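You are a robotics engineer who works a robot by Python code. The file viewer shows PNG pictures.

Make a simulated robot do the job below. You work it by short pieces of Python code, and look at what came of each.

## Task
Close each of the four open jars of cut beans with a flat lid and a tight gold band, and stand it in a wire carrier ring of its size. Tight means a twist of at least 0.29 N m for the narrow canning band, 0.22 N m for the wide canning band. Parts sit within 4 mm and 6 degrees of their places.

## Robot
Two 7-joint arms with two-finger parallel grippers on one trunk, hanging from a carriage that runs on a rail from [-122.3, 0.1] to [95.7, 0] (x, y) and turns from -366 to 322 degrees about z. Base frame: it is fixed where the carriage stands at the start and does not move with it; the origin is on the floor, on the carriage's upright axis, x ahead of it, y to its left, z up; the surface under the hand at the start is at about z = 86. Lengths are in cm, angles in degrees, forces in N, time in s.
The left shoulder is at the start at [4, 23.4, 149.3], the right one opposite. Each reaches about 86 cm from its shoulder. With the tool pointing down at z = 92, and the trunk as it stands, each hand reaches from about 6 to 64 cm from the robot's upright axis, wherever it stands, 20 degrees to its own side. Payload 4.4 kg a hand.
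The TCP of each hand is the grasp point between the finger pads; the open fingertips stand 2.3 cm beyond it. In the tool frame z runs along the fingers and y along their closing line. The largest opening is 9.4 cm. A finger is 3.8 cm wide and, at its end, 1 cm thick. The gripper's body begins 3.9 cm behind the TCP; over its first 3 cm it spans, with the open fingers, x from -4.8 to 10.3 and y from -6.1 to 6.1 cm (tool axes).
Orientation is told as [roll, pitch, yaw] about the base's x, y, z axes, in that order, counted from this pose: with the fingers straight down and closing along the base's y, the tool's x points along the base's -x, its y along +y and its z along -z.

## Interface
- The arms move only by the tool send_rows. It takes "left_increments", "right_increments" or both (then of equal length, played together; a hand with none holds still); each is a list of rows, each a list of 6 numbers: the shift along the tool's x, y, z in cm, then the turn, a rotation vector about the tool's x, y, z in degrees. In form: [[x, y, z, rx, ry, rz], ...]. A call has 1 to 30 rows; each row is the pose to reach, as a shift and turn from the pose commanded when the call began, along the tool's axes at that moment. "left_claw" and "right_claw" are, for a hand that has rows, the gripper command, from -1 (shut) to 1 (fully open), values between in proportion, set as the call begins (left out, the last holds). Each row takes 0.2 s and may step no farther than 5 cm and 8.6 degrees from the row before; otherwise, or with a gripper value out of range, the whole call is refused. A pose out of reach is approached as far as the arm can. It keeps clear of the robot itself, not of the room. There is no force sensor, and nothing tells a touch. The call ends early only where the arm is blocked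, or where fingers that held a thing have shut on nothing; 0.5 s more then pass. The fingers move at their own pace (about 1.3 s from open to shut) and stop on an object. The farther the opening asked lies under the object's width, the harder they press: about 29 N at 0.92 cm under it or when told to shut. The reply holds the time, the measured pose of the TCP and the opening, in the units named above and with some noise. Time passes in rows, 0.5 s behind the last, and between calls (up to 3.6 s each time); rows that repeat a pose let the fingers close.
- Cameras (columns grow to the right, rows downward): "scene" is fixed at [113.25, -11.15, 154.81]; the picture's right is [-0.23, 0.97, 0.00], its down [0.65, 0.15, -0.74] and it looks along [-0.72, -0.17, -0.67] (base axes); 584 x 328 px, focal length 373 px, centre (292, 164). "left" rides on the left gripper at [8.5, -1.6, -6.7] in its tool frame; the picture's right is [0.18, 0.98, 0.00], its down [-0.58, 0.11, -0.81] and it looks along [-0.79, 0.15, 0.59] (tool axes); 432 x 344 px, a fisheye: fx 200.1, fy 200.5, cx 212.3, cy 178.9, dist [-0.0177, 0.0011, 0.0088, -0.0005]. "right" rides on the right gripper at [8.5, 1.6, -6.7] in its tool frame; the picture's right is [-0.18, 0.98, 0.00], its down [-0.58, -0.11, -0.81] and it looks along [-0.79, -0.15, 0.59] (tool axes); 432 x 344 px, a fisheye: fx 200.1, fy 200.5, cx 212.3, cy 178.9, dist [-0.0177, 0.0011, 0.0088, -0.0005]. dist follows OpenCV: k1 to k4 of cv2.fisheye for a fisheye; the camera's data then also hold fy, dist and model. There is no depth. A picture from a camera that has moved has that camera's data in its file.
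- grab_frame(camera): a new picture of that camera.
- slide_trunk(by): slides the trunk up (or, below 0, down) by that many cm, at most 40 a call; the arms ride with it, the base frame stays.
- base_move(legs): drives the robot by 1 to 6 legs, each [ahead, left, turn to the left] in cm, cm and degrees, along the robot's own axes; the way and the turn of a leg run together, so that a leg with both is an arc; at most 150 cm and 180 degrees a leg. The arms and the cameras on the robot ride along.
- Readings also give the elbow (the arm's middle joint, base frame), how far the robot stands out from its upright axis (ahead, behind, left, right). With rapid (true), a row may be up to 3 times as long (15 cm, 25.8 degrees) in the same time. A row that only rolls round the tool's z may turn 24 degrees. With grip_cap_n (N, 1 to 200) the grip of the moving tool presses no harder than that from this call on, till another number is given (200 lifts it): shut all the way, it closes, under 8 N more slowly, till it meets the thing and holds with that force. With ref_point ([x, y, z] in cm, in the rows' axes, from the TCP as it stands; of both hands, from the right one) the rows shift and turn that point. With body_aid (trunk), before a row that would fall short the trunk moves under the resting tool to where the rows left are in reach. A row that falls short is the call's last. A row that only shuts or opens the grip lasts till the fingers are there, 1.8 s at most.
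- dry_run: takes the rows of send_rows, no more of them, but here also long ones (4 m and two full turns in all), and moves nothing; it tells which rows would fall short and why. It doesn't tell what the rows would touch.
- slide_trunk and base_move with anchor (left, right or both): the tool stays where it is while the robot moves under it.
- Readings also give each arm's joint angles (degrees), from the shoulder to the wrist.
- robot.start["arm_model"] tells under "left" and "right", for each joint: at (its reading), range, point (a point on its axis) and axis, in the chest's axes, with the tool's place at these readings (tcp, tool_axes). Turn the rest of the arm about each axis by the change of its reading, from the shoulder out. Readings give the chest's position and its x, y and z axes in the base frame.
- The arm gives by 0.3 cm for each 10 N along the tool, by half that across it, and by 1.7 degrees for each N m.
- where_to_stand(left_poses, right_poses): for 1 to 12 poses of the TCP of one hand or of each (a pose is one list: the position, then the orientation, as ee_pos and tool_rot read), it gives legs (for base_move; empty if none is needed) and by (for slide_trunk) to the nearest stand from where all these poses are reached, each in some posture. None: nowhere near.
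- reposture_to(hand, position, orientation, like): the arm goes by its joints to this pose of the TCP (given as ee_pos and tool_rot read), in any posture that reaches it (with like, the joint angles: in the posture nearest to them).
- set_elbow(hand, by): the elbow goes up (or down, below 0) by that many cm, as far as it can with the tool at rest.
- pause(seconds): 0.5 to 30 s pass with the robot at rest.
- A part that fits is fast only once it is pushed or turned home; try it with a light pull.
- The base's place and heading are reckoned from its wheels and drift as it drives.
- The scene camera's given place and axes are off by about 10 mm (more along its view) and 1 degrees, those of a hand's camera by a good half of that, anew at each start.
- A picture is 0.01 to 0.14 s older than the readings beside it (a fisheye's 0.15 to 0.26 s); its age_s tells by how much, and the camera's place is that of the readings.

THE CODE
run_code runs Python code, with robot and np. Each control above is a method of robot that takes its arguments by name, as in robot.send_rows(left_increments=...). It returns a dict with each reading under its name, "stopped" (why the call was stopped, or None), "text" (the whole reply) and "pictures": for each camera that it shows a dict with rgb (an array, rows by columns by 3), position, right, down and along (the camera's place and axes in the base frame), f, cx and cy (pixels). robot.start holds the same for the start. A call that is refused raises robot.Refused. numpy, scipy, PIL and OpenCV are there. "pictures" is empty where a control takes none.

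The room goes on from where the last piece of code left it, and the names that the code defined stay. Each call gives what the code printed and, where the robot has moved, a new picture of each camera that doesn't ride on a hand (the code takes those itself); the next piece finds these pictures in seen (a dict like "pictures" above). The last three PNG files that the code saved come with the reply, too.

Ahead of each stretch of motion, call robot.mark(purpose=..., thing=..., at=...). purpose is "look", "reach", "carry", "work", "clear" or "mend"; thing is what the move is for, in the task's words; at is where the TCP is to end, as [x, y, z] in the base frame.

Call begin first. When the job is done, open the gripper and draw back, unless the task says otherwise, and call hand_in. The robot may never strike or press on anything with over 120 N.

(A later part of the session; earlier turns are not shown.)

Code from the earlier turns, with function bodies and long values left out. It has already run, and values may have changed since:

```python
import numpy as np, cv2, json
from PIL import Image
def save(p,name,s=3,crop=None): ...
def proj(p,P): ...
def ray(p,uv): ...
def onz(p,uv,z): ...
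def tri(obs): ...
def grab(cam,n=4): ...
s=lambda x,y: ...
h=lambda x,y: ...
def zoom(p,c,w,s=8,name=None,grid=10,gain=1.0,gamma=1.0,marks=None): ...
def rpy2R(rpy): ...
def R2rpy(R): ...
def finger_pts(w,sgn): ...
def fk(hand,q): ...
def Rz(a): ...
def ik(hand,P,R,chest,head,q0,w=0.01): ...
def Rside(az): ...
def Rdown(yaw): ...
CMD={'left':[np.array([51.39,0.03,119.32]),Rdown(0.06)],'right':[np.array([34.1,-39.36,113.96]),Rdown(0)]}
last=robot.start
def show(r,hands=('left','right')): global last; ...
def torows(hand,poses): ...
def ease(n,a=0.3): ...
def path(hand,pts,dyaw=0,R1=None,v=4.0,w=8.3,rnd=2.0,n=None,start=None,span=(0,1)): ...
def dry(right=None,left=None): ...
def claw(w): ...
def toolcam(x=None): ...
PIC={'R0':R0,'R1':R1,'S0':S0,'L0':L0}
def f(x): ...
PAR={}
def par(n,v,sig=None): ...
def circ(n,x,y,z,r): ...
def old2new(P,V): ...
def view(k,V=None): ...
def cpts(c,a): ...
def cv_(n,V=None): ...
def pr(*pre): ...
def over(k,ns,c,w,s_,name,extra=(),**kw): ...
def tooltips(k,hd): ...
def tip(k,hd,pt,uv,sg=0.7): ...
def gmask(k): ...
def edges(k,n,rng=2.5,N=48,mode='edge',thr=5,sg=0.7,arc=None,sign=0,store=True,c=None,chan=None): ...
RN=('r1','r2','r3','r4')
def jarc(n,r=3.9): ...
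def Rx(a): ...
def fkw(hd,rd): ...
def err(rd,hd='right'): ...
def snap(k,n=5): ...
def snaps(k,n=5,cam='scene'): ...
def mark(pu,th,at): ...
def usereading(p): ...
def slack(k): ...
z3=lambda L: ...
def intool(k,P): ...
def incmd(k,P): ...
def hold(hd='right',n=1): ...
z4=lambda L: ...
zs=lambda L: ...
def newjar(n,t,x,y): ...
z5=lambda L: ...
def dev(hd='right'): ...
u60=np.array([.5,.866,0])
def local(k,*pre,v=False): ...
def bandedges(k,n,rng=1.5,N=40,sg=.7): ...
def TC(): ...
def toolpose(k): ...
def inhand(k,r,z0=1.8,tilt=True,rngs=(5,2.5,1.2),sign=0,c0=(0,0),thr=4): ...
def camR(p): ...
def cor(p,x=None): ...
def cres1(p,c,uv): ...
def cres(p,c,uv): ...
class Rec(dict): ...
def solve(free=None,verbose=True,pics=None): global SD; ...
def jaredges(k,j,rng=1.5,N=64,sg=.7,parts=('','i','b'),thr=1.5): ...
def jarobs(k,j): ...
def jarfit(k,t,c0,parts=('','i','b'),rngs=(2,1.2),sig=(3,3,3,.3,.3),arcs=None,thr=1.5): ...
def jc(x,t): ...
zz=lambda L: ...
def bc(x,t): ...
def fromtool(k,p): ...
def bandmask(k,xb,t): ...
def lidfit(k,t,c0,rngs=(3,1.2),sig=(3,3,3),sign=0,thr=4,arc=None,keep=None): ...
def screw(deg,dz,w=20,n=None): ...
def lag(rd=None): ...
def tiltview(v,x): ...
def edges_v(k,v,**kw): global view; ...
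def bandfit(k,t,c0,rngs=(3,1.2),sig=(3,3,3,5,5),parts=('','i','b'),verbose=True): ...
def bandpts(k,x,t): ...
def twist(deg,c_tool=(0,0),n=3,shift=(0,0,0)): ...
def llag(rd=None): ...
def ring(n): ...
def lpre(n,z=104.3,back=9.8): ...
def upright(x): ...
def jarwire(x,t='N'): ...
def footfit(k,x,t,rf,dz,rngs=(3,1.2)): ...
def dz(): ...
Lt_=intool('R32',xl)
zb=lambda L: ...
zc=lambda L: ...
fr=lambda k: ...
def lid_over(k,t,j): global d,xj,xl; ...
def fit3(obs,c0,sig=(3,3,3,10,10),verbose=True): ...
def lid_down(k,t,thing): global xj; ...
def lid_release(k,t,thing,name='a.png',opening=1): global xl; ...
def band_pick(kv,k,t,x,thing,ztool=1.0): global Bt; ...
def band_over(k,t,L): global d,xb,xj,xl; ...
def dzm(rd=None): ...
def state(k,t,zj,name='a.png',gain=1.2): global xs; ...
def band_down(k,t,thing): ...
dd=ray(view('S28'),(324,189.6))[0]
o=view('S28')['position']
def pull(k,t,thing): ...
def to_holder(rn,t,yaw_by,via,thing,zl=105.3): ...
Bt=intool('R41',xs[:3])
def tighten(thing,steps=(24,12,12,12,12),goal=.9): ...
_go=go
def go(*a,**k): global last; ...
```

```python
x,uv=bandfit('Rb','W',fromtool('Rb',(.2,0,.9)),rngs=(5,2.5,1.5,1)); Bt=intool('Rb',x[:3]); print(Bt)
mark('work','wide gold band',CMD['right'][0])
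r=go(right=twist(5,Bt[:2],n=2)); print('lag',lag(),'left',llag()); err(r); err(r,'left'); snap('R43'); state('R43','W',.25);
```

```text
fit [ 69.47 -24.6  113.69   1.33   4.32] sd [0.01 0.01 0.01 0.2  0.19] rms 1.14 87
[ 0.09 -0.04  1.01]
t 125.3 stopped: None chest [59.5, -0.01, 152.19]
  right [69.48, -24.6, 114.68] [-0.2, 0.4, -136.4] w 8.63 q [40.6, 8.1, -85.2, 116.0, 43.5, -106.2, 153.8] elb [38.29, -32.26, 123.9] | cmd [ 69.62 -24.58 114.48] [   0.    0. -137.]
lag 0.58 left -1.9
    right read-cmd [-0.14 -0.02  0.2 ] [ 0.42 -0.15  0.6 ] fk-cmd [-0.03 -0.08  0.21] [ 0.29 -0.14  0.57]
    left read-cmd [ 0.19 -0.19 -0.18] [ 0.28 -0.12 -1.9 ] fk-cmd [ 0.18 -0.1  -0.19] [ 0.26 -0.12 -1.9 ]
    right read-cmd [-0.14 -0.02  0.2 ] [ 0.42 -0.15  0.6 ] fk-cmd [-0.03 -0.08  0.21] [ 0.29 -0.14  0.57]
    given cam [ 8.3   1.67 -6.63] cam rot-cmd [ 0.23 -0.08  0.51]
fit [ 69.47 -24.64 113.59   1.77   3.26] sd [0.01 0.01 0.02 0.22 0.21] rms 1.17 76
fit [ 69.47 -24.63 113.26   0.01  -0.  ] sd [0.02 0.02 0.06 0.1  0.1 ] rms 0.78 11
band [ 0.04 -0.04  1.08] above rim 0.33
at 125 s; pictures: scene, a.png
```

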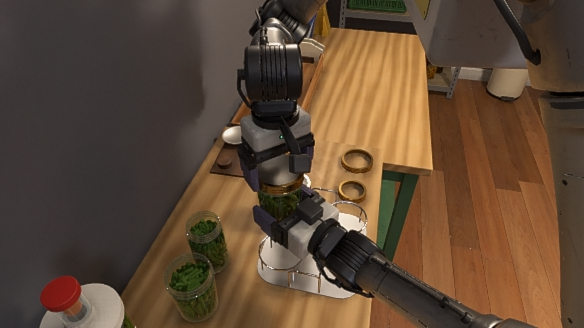

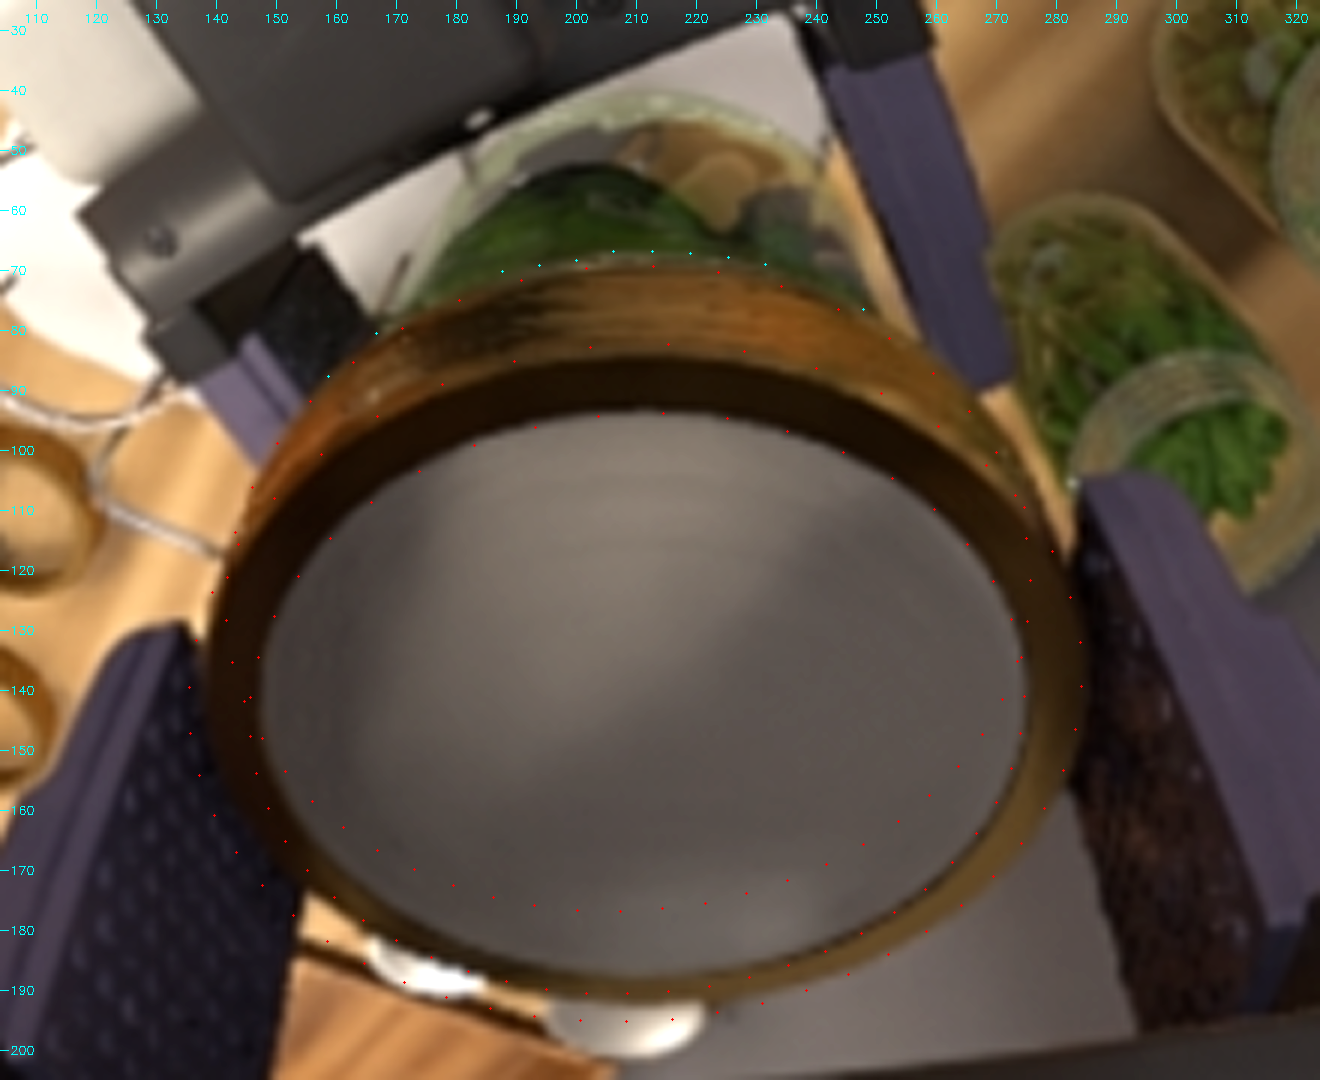

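```python
def bandbest(k,t,c):
    best=None
    for dx in(0,-.35,.35):
        for dz_ in(0,-.25,.25):
            try: x,uv=bandfit(k,t,fromtool(k,(c[0]+dx,0,c[2]+dz_)),rngs=(3,1.5,1),sig=(3,3,3,1,1),verbose=False)
            except Exception: continue
            q=tiltview(view(k),x); e=np.min([np.abs(cres(q,cc,uv)) for cc in bc([0,0,0],t)],0); sc=np.exp(-(e/.6)**2).sum()
            if best is None or sc>best[0]: best=(sc,x,uv)
    print('band',best[1],'score',round(best[0],1),'in tool',intool(k,best[1][:3])); return best[1],best[2]
def left_away(to,thing):
    mark('clear',thing,to); go(left=hold('left'),left_claw=1,quiet=True); P0=CMD['left'][0]
    pl=path('left',[P0+8*u60,to],v=3,rnd=1.2); dry(left=pl); go(left=pl)
left_away(lpre('r4',105.3),'wide jar of cut beans'); snap('R44')
x,uv=bandbest('R44','W',(.3,0,.8)); Bt=intool('R44',x[:3])
over('R44',[],(214,115),(220,180),6,'a.png',gain=1.3,extra=[(bandpts('R44',x,'W'),(255,0,0)),(uv,(0,255,255))]);
for k in('R30','R39','R40'):
    c=cv_('j2') if k=='R30' else bandfit(k,'W',fromtool(k,(0,0,.8)),rngs=(2,1),verbose=False)[0]
    cc=[c[0],c[1],86.08+(0 if k=='R30' else c[2]-(98.38 if k=='R39' else 97.9)),3.4]
    for rng in(3,1.2):
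        uv=edges(k,None,rng,N=80,arc=(0,60),c=cc,store=False,thr=1.2,sign=-1,chan=(-1,2,-1))
        Q=onz(view(k),uv,cc[2]); rr=np.hypot(Q[:,0]-c[0],Q[:,1]-c[1]); cc[3]=np.median(rr)
    print(k,len(uv),cc[3],rr.std())
```

```text
dry [9] every row is in reach
t 128.6 stopped: None chest [59.49, 0.0, 152.24]
  left [74.53, -4.57, 105.28] [122.4, -89.9, 117.5] w 9.41 q [-42.6, 39.5, -46.0, 104.4, 25.3, 46.5, -28.0] elb [102.37, 21.73, 128.48] | cmd [ 74.39  -4.52 105.3 ] [-120.  -90.    0.]
    right read-cmd [-0.03  0.02 -0.04] [ 0.22  0.2  -0.4 ] fk-cmd [-0.07 -0.05 -0.01] [ 0.22  0.09 -0.27]
    given cam [ 8.23  1.63 -6.72] cam rot-cmd [ 0.2   0.14 -0.36]
band [ 69.54 -24.61 113.24  -0.     0.34] score 73.0 in tool [ 0.05 -0.02  1.23]
R30 26 3.5579714501950797 0.05360866492119173
R39 27 3.5802627066862165 0.04270307597524843
R40 24 3.5181262530305837 0.06606814761578512
at 129 s; pictures: scene, a.png
```

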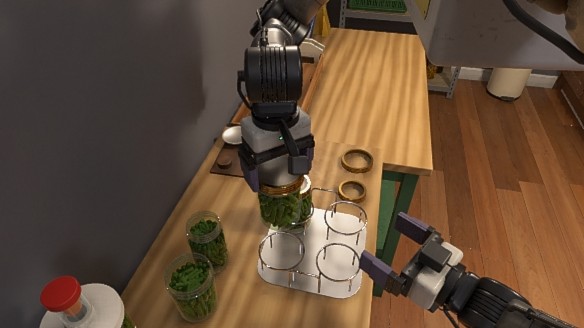

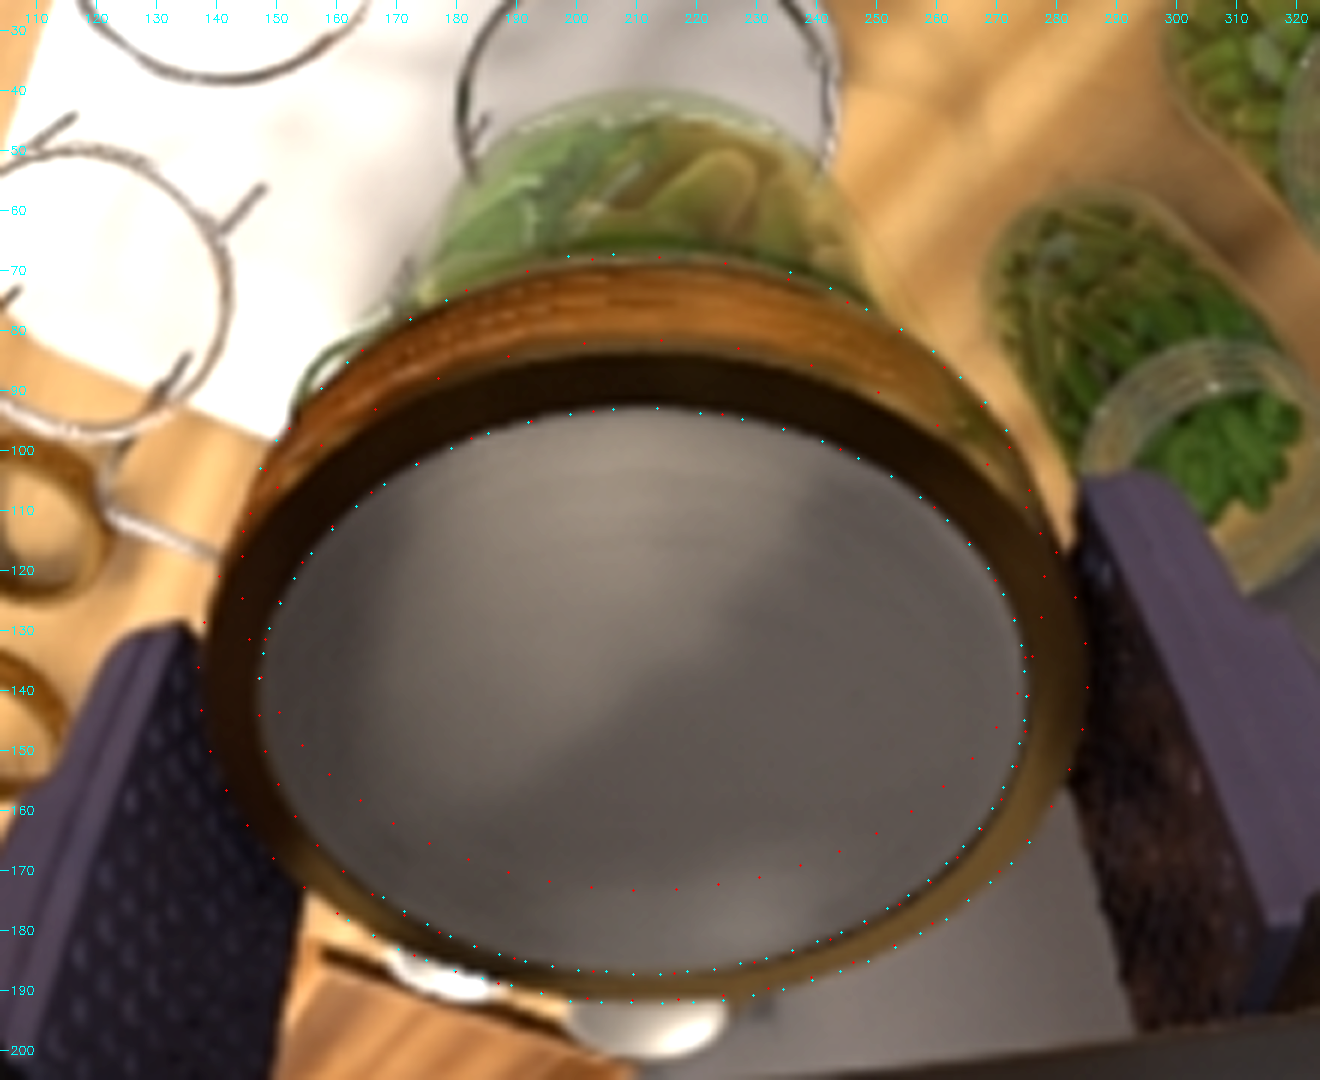

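```python
HT={'N':12.85,'W':12.25}
def into_ring(k1,k2,rn,t,x,thing,yaw_by=0,others=()):
    global Bt
    Ru=Rz(yaw_by)@(upright(x) if np.hypot(*x[3:])>.6 else CMD['right'][1]); c=ring(rn); G=np.array([c[0],c[1],92.1+HT[t]])-Ru@Bt
    mark('carry',thing,G-[0,0,5.8])
    pp=path('right',[G],R1=Ru,v=2.2); dry(right=pp); go(right=pp); snap(k1); z0=dzm()
    for n in(rn,)+tuple(others): edges(k1,n,2,N=64,mode='ridge',sg=.8,arc=(0,72) if n==rn else None,thr=8)
    local(k1); pr(k1+'d')
    x,_=bandbest(k1,t,Bt); Bt=intool(k1,x[:3]); cf,uv=footfit(k1,x,t,3.56,.43-HT[t]); print('foot',cf,'ring',c)
    over(k1,[rn,list(cf)]+list(others),(214,80),(200,160),5,'a.png',extra=[(uv,(0,0,255))])
    d=np.r_[c[:2]-(.7*cf[:2]+.3*x[:2]),0]; print('d',d)
    if np.linalg.norm(d)>.45: return False
    P0=CMD['right'][0].copy(); G=P0+d-[0,0,x[2]-(86.25+HT[t])+.2]
    r=go(right=path('right',[P0+d-[0,0,.4],P0+d-[0,0,1.8]],v=.7,rnd=.1),quiet=True); print('give',dzm()-z0)
    if dzm()-z0<.22: r=go(right=path('right',[G],v=1.1)); print('give',dzm()-z0)
    snap(k2); snaps('S'+k2); x,_=bandbest(k2,t,Bt)
    over('S'+k2,RN,(320,225),(140,150),7,'b.png');
into_ring('R45','R46','r3','W',x,'closed wide jar, to its carrier ring',yaw_by=20,others=('r4',))
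```

```text
dry [6] every row is in reach
t 130.3 stopped: None chest [59.49, -0.01, 152.16]
  right [69.31, -24.64, 105.57] [-0.1, 0.4, -116.9] w 8.62 q [40.3, 9.4, -94.8, 104.8, 39.7, -91.0, 132.7] elb [37.54, -31.92, 123.52] | cmd [ 69.58 -24.63 105.58] [   0.    0. -117.]
    right read-cmd [-0.27 -0.01 -0.01] [ 0.4  -0.09  0.1 ] fk-cmd [-0.11 -0.03 -0.12] [ 0.38 -0.03  0.08]
    given cam [ 8.19  1.69 -6.6 ] cam rot-cmd [0.2  0.05 0.12]
R45d0=-0.03(0.04)  R45d1=-0.01(0.04)  R45d2=0.06(0.07)  R45d3=0.02(0.09)  R45d4=0.03(0.09)  R45d5=0.07(0.09)
band [ 69.29 -24.76 104.32  -0.12   0.24] score 81.5 in tool [ 0.02 -0.02  1.26]
foot [ 69.15 -24.73  92.5    3.56] ring [ 69.59 -24.58  90.98]
d [0.4  0.16 0.  ]
give -0.00523272644932149
t 133.2 stopped: None chest [59.5, -0.05, 152.26]
  right [69.91, -24.42, 99.42] [-0.1, 0.4, -117.0] w 8.62 q [37.1, 7.8, -97.4, 94.7, 36.4, -83.1, 129.8] elb [38.12, -29.82, 122.39] | cmd [ 69.98 -24.48  99.56] [   0.    0. -117.]
give -0.04311259731709072
    right read-cmd [-0.07  0.06 -0.14] [ 0.4  -0.09  0.  ] fk-cmd [-0.04 -0.04 -0.07] [ 0.36  0.06 -0.06]
    given cam [ 8.35  1.57 -6.85] cam rot-cmd [ 0.26  0.01 -0.04]
band [ 69.88 -24.46  98.23  -0.23   0.28] score 81.7 in tool [ 0.02 -0.02  1.27]
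at 133 s; pictures: scene, a.png, b.png
```

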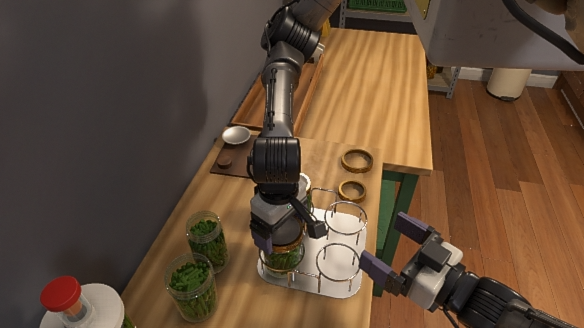

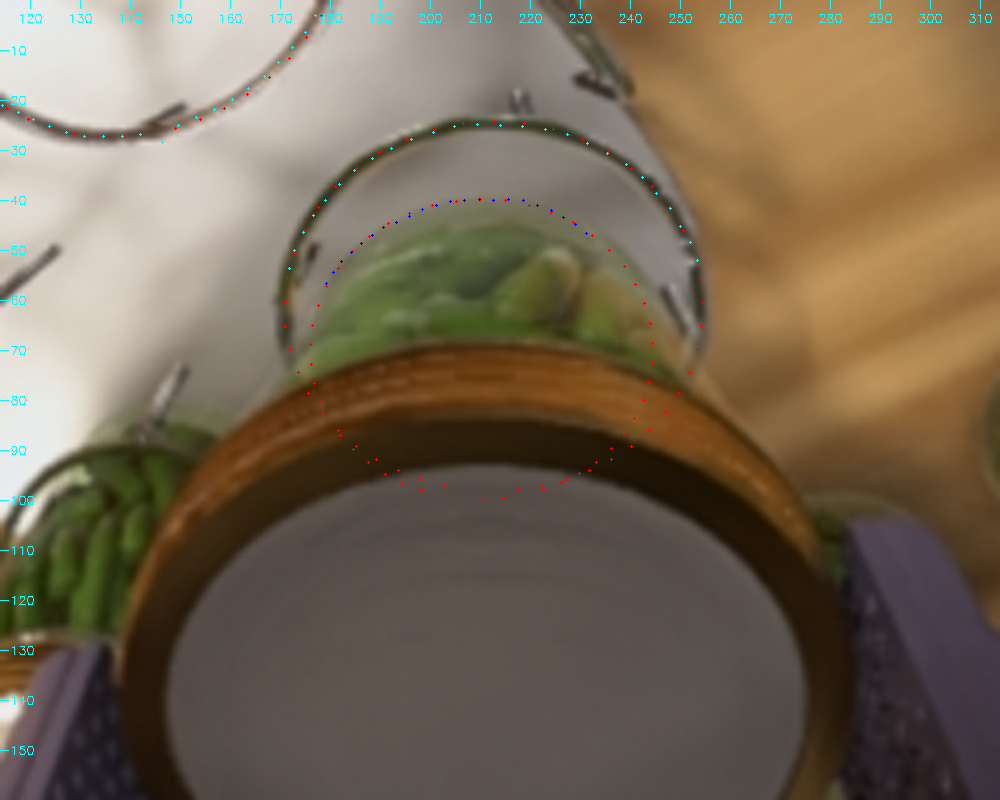

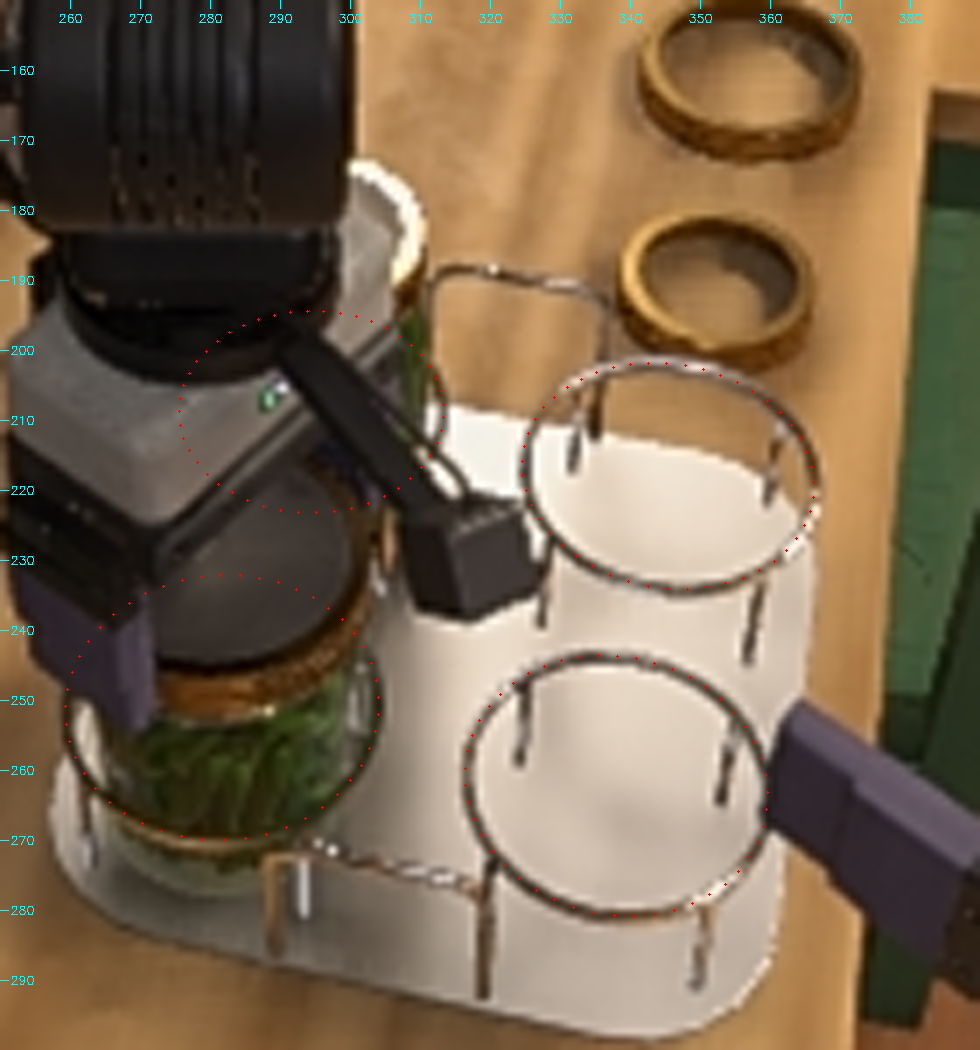

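```python
def ringlocal(k,rn,others,rng=2.5):
    for g in(rng,1.3):
        for n in(rn,)+tuple(others): edges(k,n,g,N=64,mode='ridge',sg=.8,arc=(0,50) if n==rn else None,thr=6)
        local(k)
    pr(k+'d')
ringlocal('R46','r3',('r4','r2'))
x,_=bandbest('R46','W',Bt); print(x[:2]-ring('r3')[:2], 'foot',fromtool('R46',intool('R45',[69.15,-24.73,92.5]))-ring('r3'))
over('R46',RN,(200,90),(300,180),4,'a.png');
x1,uv=bandfit('R42','N',[58.05,-24.55,98.9],rngs=(2,1.2,1),sig=(3,3,3,.2,.2))
over('R42',['r1'],(125,40),(90,80),10,'b.png',extra=[(bandpts('R42',x1,'N'),(255,0,0)),(uv,(0,255,255))]);
x2,uv=bandfit('S39','N',[58.05,-24.55,98.9],rngs=(1.5,1),sig=(.1,3,3,.2,.2))
x2,uv=bandfit('S40','W',[60.05,-37.5,97.9],rngs=(1.5,1),sig=(.1,3,3,.2,.2),parts=('i','b'))
```

```text
R46d0=0.03(0.03)  R46d1=-0.16(0.03)  R46d2=0.14(0.05)  R46d3=0.01(0.09)  R46d4=0.02(0.09)  R46d5=-0.04(0.07)
band [ 69.9  -24.62  98.38  -0.21   0.29] score 81.6 in tool [ 0.02 -0.02  1.27]
[ 0.31 -0.04] foot [ 0.17 -0.01 -4.42]
fit [ 58.09 -24.61  98.97  -0.02   0.01] sd [0.02 0.02 0.04 0.19 0.18] rms 0.5 122
fit [ 58.22 -24.55  99.25   0.03   0.26] sd [0.1  0.03 0.1  0.2  0.2 ] rms 1.12 95
fit [ 60.02 -37.5   97.78   0.05  -0.17] sd [0.1  0.05 0.12 0.2  0.2 ] rms 1.38 54
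at 133 s; pictures: a.png, b.png
```

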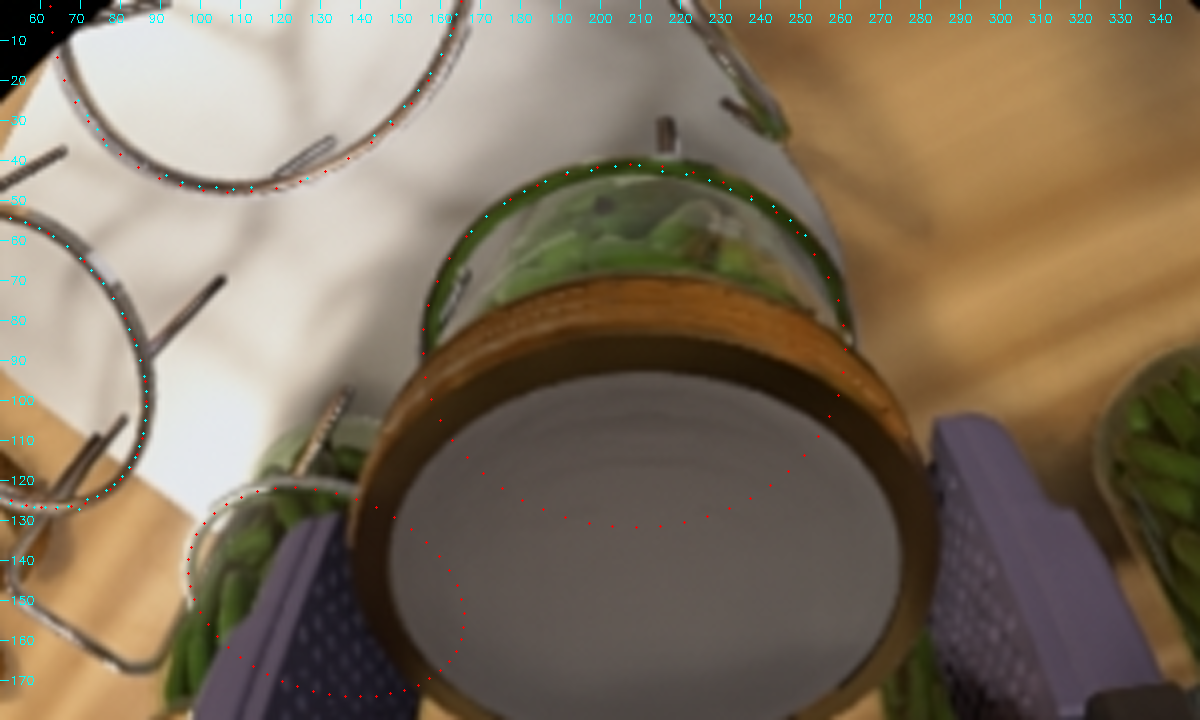

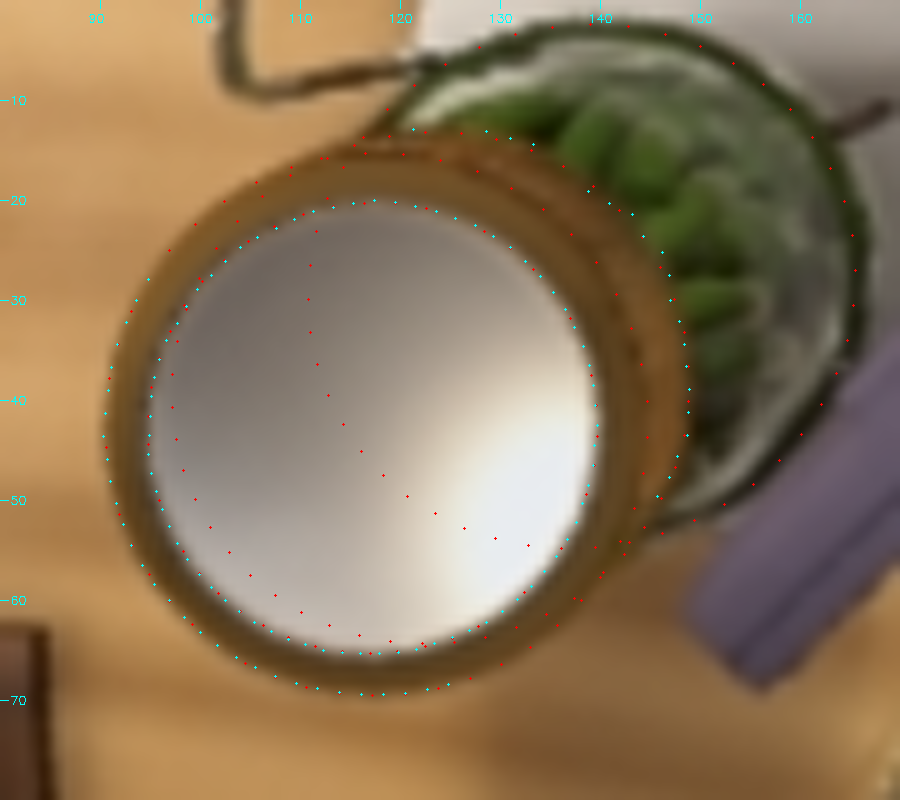

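```python
z0=dzm(); P0=CMD['right'][0].copy(); G=P0+[-.2,0,-.4]
mark('carry','closed wide jar, to its carrier ring',G)
go(right=[(P0+[-.2,0,-.05],CMD['right'][1]),(P0+[-.2,0,-.2],CMD['right'][1]),(G,CMD['right'][1])]); print('give',dzm()-z0); snap('R47'); ringlocal('R47','r3',('r4','r2')); x,_=bandbest('R47','W',Bt); print(x[:2]-ring('r3')[:2])
if dzm()-z0>.12:
    P0=CMD['right'][0].copy(); mark('clear','closed wide jar',P0+[0,0,4])
    go(right=hold(),right_claw=1,quiet=True)
    Lc=np.array(cv_('LN1')[:3]); mark('reach','narrow flat lid',Lc+[0,0,1.8])
    pp=path('right',[P0+[0,0,5.5],(50,-31,105),(34,-36.8,101),Lc+[0,0,4.5]],R1=Rdown(-90),v=4,rnd=1.2,span=(.1,.9)); dry(right=pp)
    go(right=pp); snap('R48'); xl,uvl=lidfit('R48','N',Lc,rngs=(4,2,1.2)); print(intool('R48',xl))
    over('R48',[[*xl,PAR['LNr']],'LW1'],(216,130),(432,260),3,'b.png',extra=[(uvl,(0,255,255))]);
```

```text
t 134.0 stopped: None chest [59.49, -0.07, 152.26]
  right [69.7, -24.49, 99.45] [-0.1, 0.5, -116.9] w 8.62 q [37.0, 8.1, -97.3, 94.9, 36.4, -82.9, 129.6] elb [38.1, -29.61, 122.16] | cmd [ 69.78 -24.48  99.16] [   0.    0. -117.]
give 0.4002233737853942
    right read-cmd [-0.08 -0.01  0.29] [ 0.49 -0.14  0.1 ] fk-cmd [-0.   -0.08  0.3 ] [ 0.5  -0.1  -0.01]
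    given cam [ 8.34  1.58 -6.83] cam rot-cmd [ 0.47  0.04 -0.1 ]
R47d0=0.01(0.03)  R47d1=-0.14(0.03)  R47d2=0.06(0.04)  R47d3=0.01(0.09)  R47d4=-0.01(0.09)  R47d5=-0.14(0.07)
band [ 69.68 -24.65  98.3   -0.12   0.15] score 82.1 in tool [ 0.02 -0.01  1.27]
[ 0.09 -0.07]
dry [15] every row is in reach
t 138.4 stopped: None chest [59.36, 0.05, 152.1]
  right [31.75, -37.39, 92.79] [0.1, 0.4, -90.3] w 9.41 q [44.9, 52.2, -106.1, 93.1, 48.4, -44.9, 72.0] elb [11.94, -28.85, 133.49] | cmd [ 31.94 -37.43  92.99] [  0.   0. -90.]
    right read-cmd [-0.19  0.04 -0.2 ] [ 0.4 -0.1 -0.3] fk-cmd [-0.21  0.01 -0.19] [ 0.38 -0.07 -0.26]
    given cam [ 8.25  1.49 -6.7 ] cam rot-cmd [ 0.26 -0.09 -0.3 ]
lid [ 31.89 -37.41  88.23] 95 median px 0.11
[0.06 0.18 4.56]
at 138 s; pictures: scene, b.png
```

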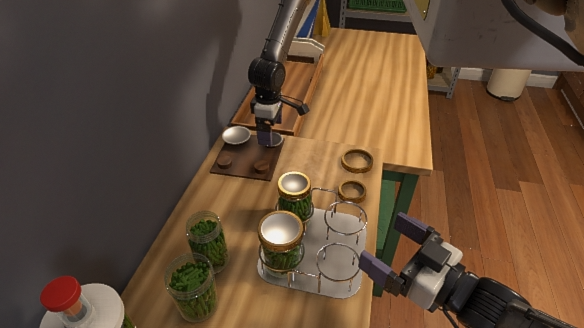

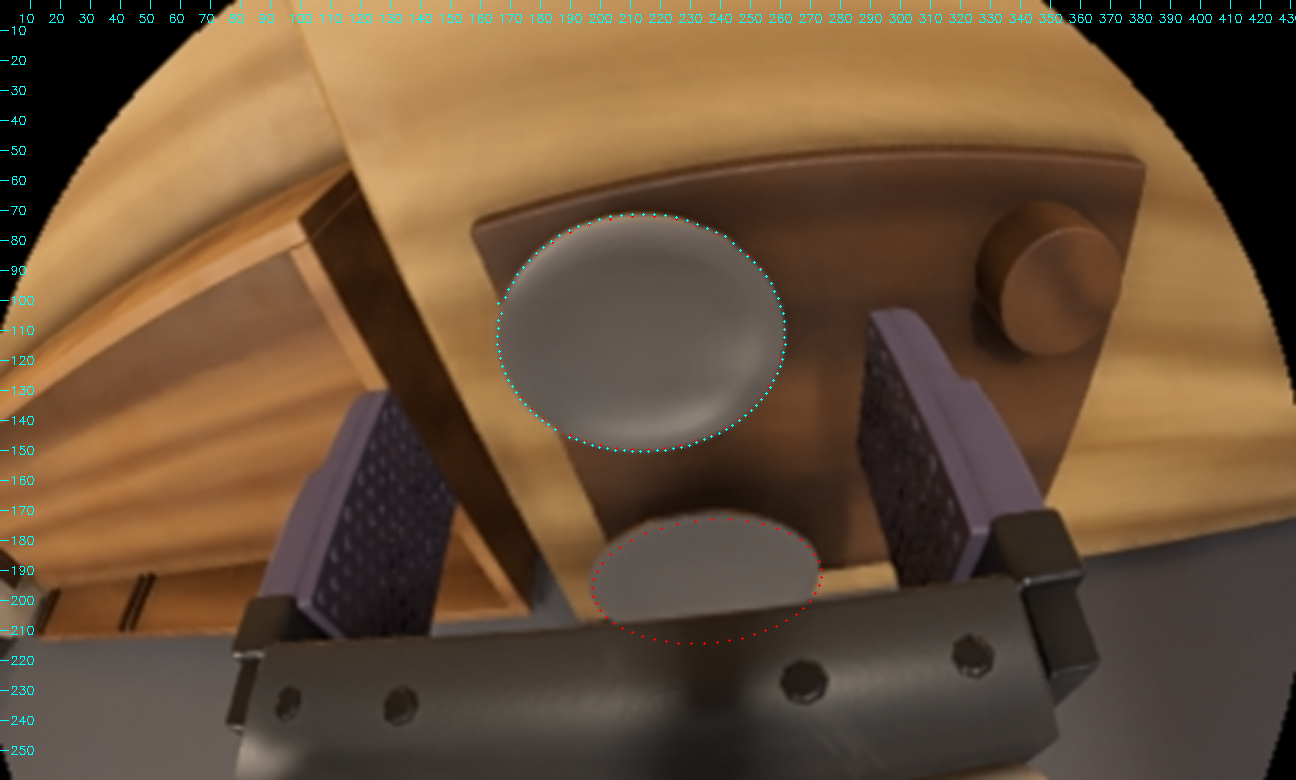

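```python
tr=tri([(view('R48'),(101,74)),(view('R2'),(83,66))]); print('tray corner',tr)
def lid_pick(kv,k,t,xl,thing):
    global Lt_
    G=incmd(kv,xl)+[0,0,1.87]; mark('reach',thing,G); P0=CMD['right'][0]
    r=go(right=path('right',[np.r_[G[:2],P0[2]-1],G],v=.9,rnd=.2)); err(r)
    if dev()>0.4 or dzm()>.2: print('NOT THERE'); return False
    go(right=hold(),right_claw=-1,grip_cap_n=10); snap(k)
    x,uvl=lidfit(k,t,fromtool(k,(0,0,1.8)),rngs=(4,2,1.2)); Lt_=intool(k,x); print(Lt_)
    return abs(last['right_gripper_width']-2*PAR[f'L{t}r'])<.25 and np.linalg.norm(Lt_-[0,0,1.8])<.3
if (tr[0][0]<25.5 or tr[0][2]<87) and lid_pick('R48','R49','N',xl,'narrow flat lid'):
    CMD['right'][1]=Rx(.25)@CMD['right'][1]
    J=np.array(cv_('j3')[:3]); Rt=Rdown(-35); Pv=J+[0,0,2.1]-Rt@Lt_; P0=CMD['right'][0]
    pp=path('right',[P0+[0,0,5],(50,-39,103.5),(65,-39.6,104),Pv],R1=Rt,v=3.8,rnd=1.3,span=(.15,1)); dry(right=pp)
    mark('carry','narrow flat lid',Pv-[0,0,2])
    go(right=pp); snap('R50'); lid_over('R50','N','j3')
```

```text
tray corner (array([ 24.97, -32.3 ,  87.32]), [0.02693513573071816, 0.026935135730726572])
t 139.9 stopped: None chest [59.36, 0.05, 152.1]
  right [31.97, -37.4, 90.34] [0.0, 0.4, -90.3] w 9.41 q [42.6, 49.2, -105.8, 87.8, 48.3, -42.4, 71.3] elb [13.11, -28.82, 131.95] | cmd [ 32.11 -37.37  90.29] [  0.   0. -90.]
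    right read-cmd [-0.14 -0.03  0.05] [ 0.4 -0.  -0.3] fk-cmd [-0.11  0.02 -0.11] [ 0.32 -0.11 -0.27]
t 142.4 stopped: None chest [59.36, 0.05, 152.1]
  right [31.98, -37.39, 90.32] [0.0, 0.4, -90.2] w 6.56 q [42.6, 49.2, -105.8, 87.8, 48.3, -42.4, 71.3] elb [13.11, -28.82, 131.95] | cmd [ 32.11 -37.37  90.29] [  0.   0. -90.]
    right read-cmd [-0.13 -0.02  0.03] [ 0.4 -0.  -0.2] fk-cmd [-0.11  0.02 -0.11] [ 0.32 -0.11 -0.27]
    given cam [ 8.31  1.6  -6.49] cam rot-cmd [ 0.21 -0.15 -0.21]
lid [ 32.   -37.4   88.53] 61 median px 0.14
[0.05 0.   1.68]
dry [15] every row is in reach
t 145.9 stopped: None chest [59.36, 0.05, 152.14]
  right [72.25, -39.71, 101.84] [0.0, 0.0, -34.9] w 6.56 q [58.7, 3.2, -106.8, 77.2, 61.2, -67.5, 38.3] elb [42.32, -38.71, 132.04] | cmd [ 72.25 -39.69 102.01] [  0.   0. -35.]
    right read-cmd [ 0.   -0.02 -0.17] [-0.  -0.   0.1] fk-cmd [-0.16  0.07 -0.2 ] [-0.    0.01 -0.  ]
    given cam [ 8.58  1.5  -6.71] cam rot-cmd [-0.   -0.09 -0.02]
lid [ 72.1  -39.65 100.21] 51 median px 0.12
fit [ 72.15 -39.44  98.25   0.1    0.01] sd [0.02 0.02 0.05 0.19 0.18] rms 0.48 46
jar [0.17 0.2  3.6 ] lid [0.09 0.   1.64] at pick [0.05 0.   1.68]
jar-lid [ 0.02  0.23 -1.91]
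at 146 s; pictures: scene, a.png
```

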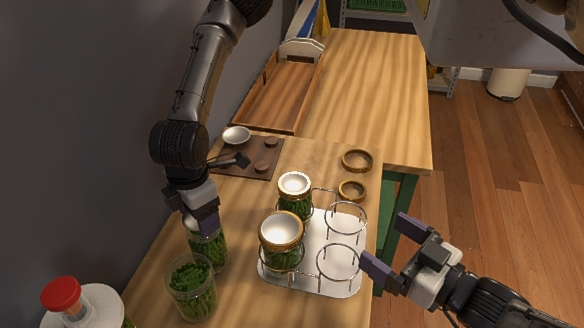

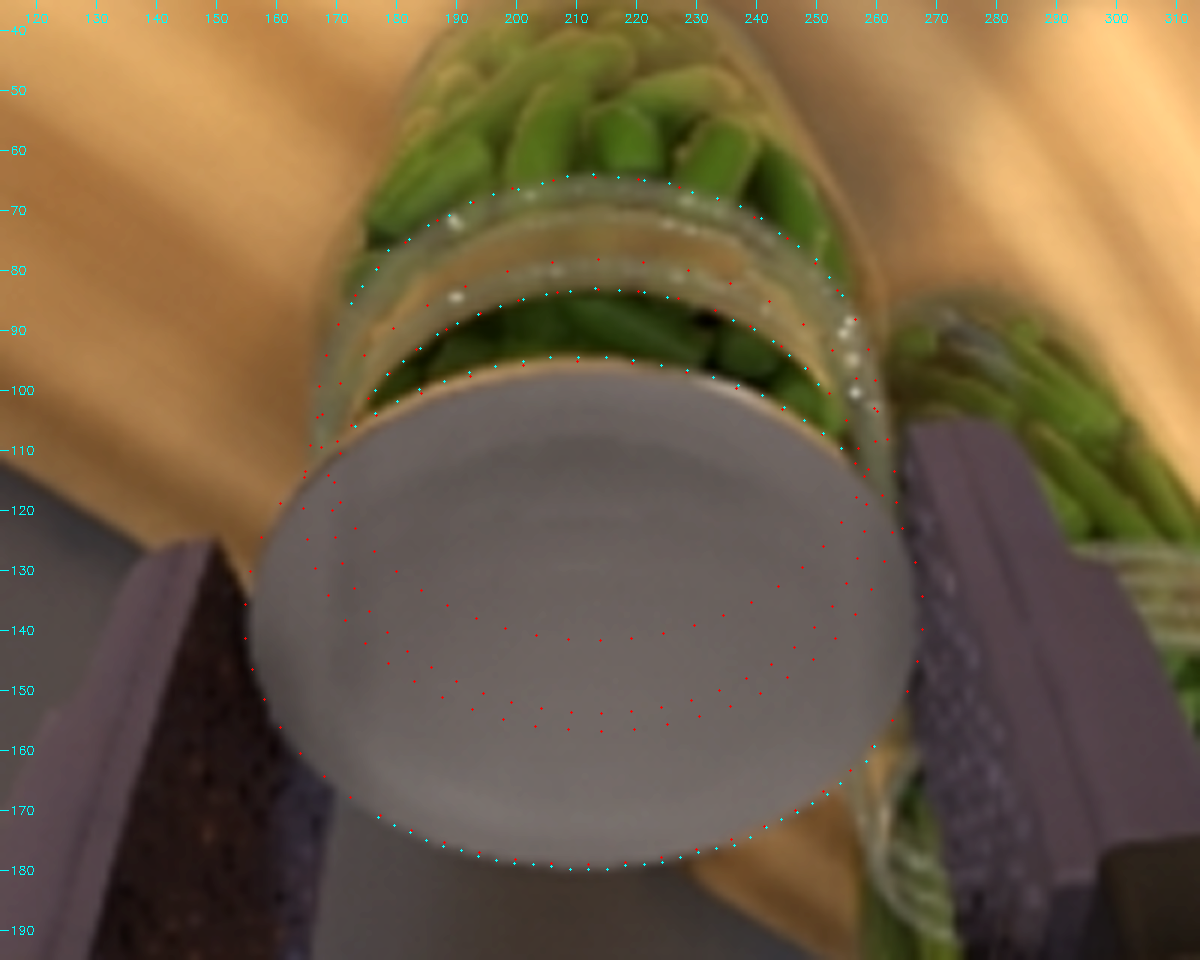

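```python
lid_down('R51','N','narrow flat lid')
```

```text
t 147.1 stopped: None chest [59.35, 0.05, 152.14]
  right [72.22, -39.33, 100.28] [0.0, 0.0, -34.9] w 6.55 q [57.1, 2.5, -107.2, 74.8, 60.3, -66.2, 37.4] elb [42.86, -38.03, 131.31] | cmd [ 72.27 -39.46 100.4 ] [  0.   0. -35.]
    right read-cmd [-0.05  0.13 -0.12] [-0.  -0.   0.1] fk-cmd [-0.19  0.11 -0.18] [-0.03  0.02  0.14]
    given cam [ 8.47  1.24 -6.76] cam rot-cmd [ 0.01 -0.04  0.02]
fit [ 71.95 -39.45  98.25  -0.    -0.  ] sd [0.02 0.02 0.04 0.1  0.1 ] rms 0.35 24
jar [ 0.14 -0.1   2.06] lid [0.05 0.   1.68]
at 147 s; pictures: scene, b.png
```

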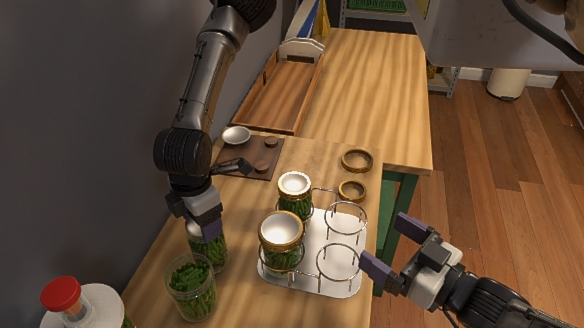

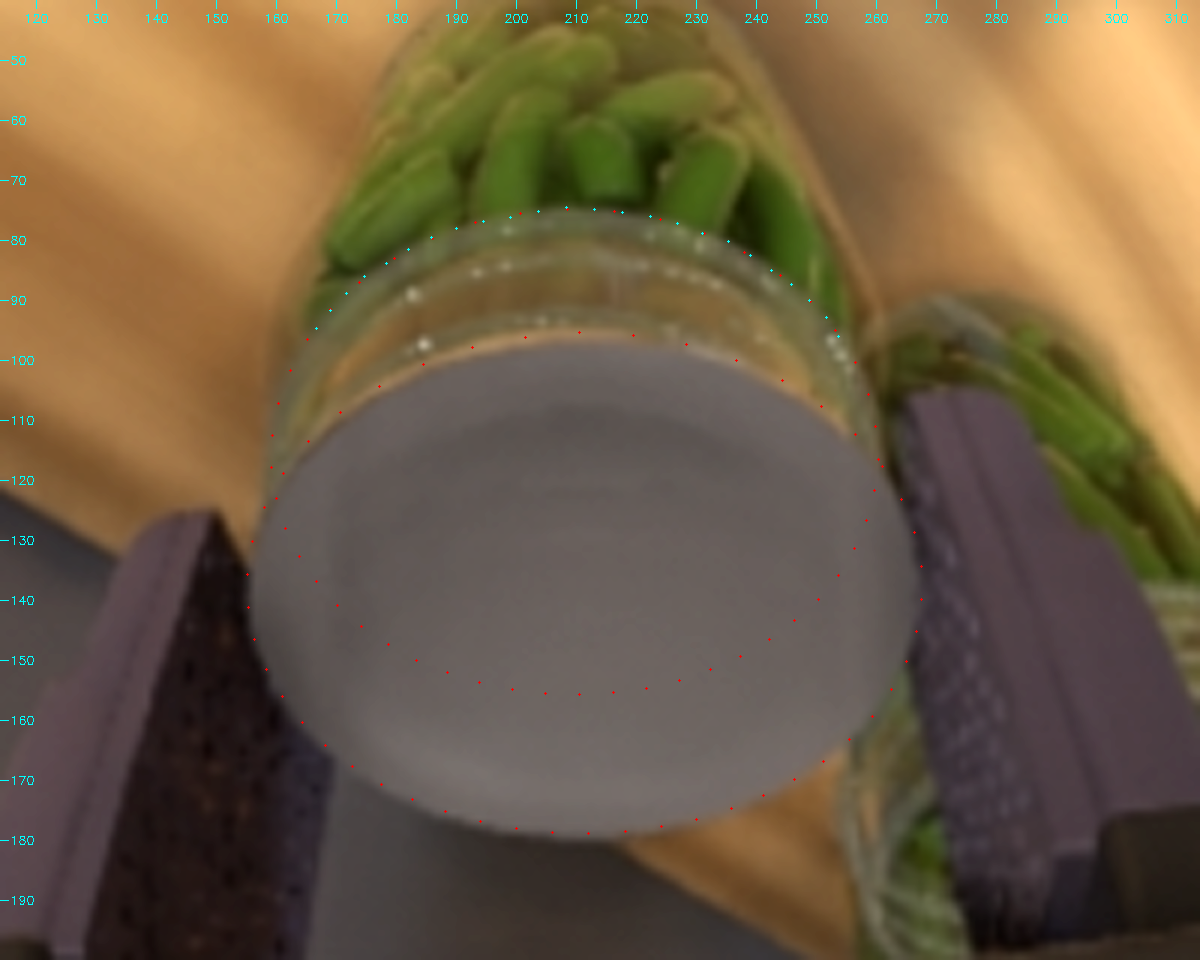

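```python
G=CMD['right'][0]+CMD['right'][1]@[.06,-.09,.12]
mark('carry','narrow flat lid',G)
go(right=[(G,CMD['right'][1])],quiet=True)
e=lid_release('R52','N','narrow flat lid'); LID3=xl.copy()
if e<.25:
    Bc=np.array(cv_('BN2')[:3])
    pp=path('right',[(62,-30,105.5),(46,-13.5,104),Bc+[0,0,3.8]],dyaw=55,v=3.8,rnd=1.6); dry(right=pp)
    mark('reach','narrow gold band',Bc+[0,0,1])
    go(right=pp); snap('R53')
    x,uv=bandfit('R53','N',Bc,rngs=(5,2.5,1.5,1),sig=(3,3,3,.3,.3)); print(intool('R53',x[:3]))
    over('R53',[],(214,120),(300,220),5,'b.png',extra=[(bandpts('R53',x,'N'),(255,0,0)),(uv,(0,255,255))]);
```

```text
t 149.9 stopped: None chest [59.35, 0.06, 152.13]
  right [72.09, -39.53, 103.3] [-0.3, -0.1, -25.1] w 9.42 q [61.1, 3.6, -108.3, 80.2, 62.5, -67.5, 30.8] elb [42.7, -39.57, 133.14] | cmd [ 72.16 -39.5  103.28] [  0.   0. -25.]
    right read-cmd [-0.07 -0.03  0.02] [-0.31  0.04 -0.1 ] fk-cmd [-0.15  0.17 -0.09] [-0.19 -0.09 -0.14]
    given cam [ 8.52  1.4  -6.54] cam rot-cmd [-0.3  -0.19 -0.16]
lid [ 72.02 -39.58  98.41] 91 median px 0.21
fit [ 72.03 -39.52  98.26   0.     0.  ] sd [0.01 0.02 0.02 0.1  0.1 ] rms 0.59 25
lid-jar [-0.02 -0.05  0.15] vs earlier [ 0.07 -0.13  0.17]
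dry [15] every row is in reach
t 153.3 stopped: None chest [59.36, 0.05, 152.11]
  right [45.67, -12.5, 91.12] [0.0, 0.3, 29.9] w 9.42 q [34.7, 32.2, -125.8, 108.8, 13.2, -64.9, 3.5] elb [22.01, -27.35, 124.22] | cmd [ 45.75 -12.43  91.21] [ 0.  0. 30.]
    right read-cmd [-0.08 -0.07 -0.09] [-0.15  0.26 -0.1 ] fk-cmd [-0.1   0.05 -0.17] [-0.06  0.2  -0.14]
    given cam [ 8.6   1.5  -6.77] cam rot-cmd [-0.06  0.19 -0.12]
fit [ 45.5  -12.28  87.2   -0.44   0.22] sd [0.01 0.01 0.02 0.22 0.19] rms 0.8 106
[-0.01  0.28  3.94]
at 153 s; pictures: scene, a.png, b.png
```

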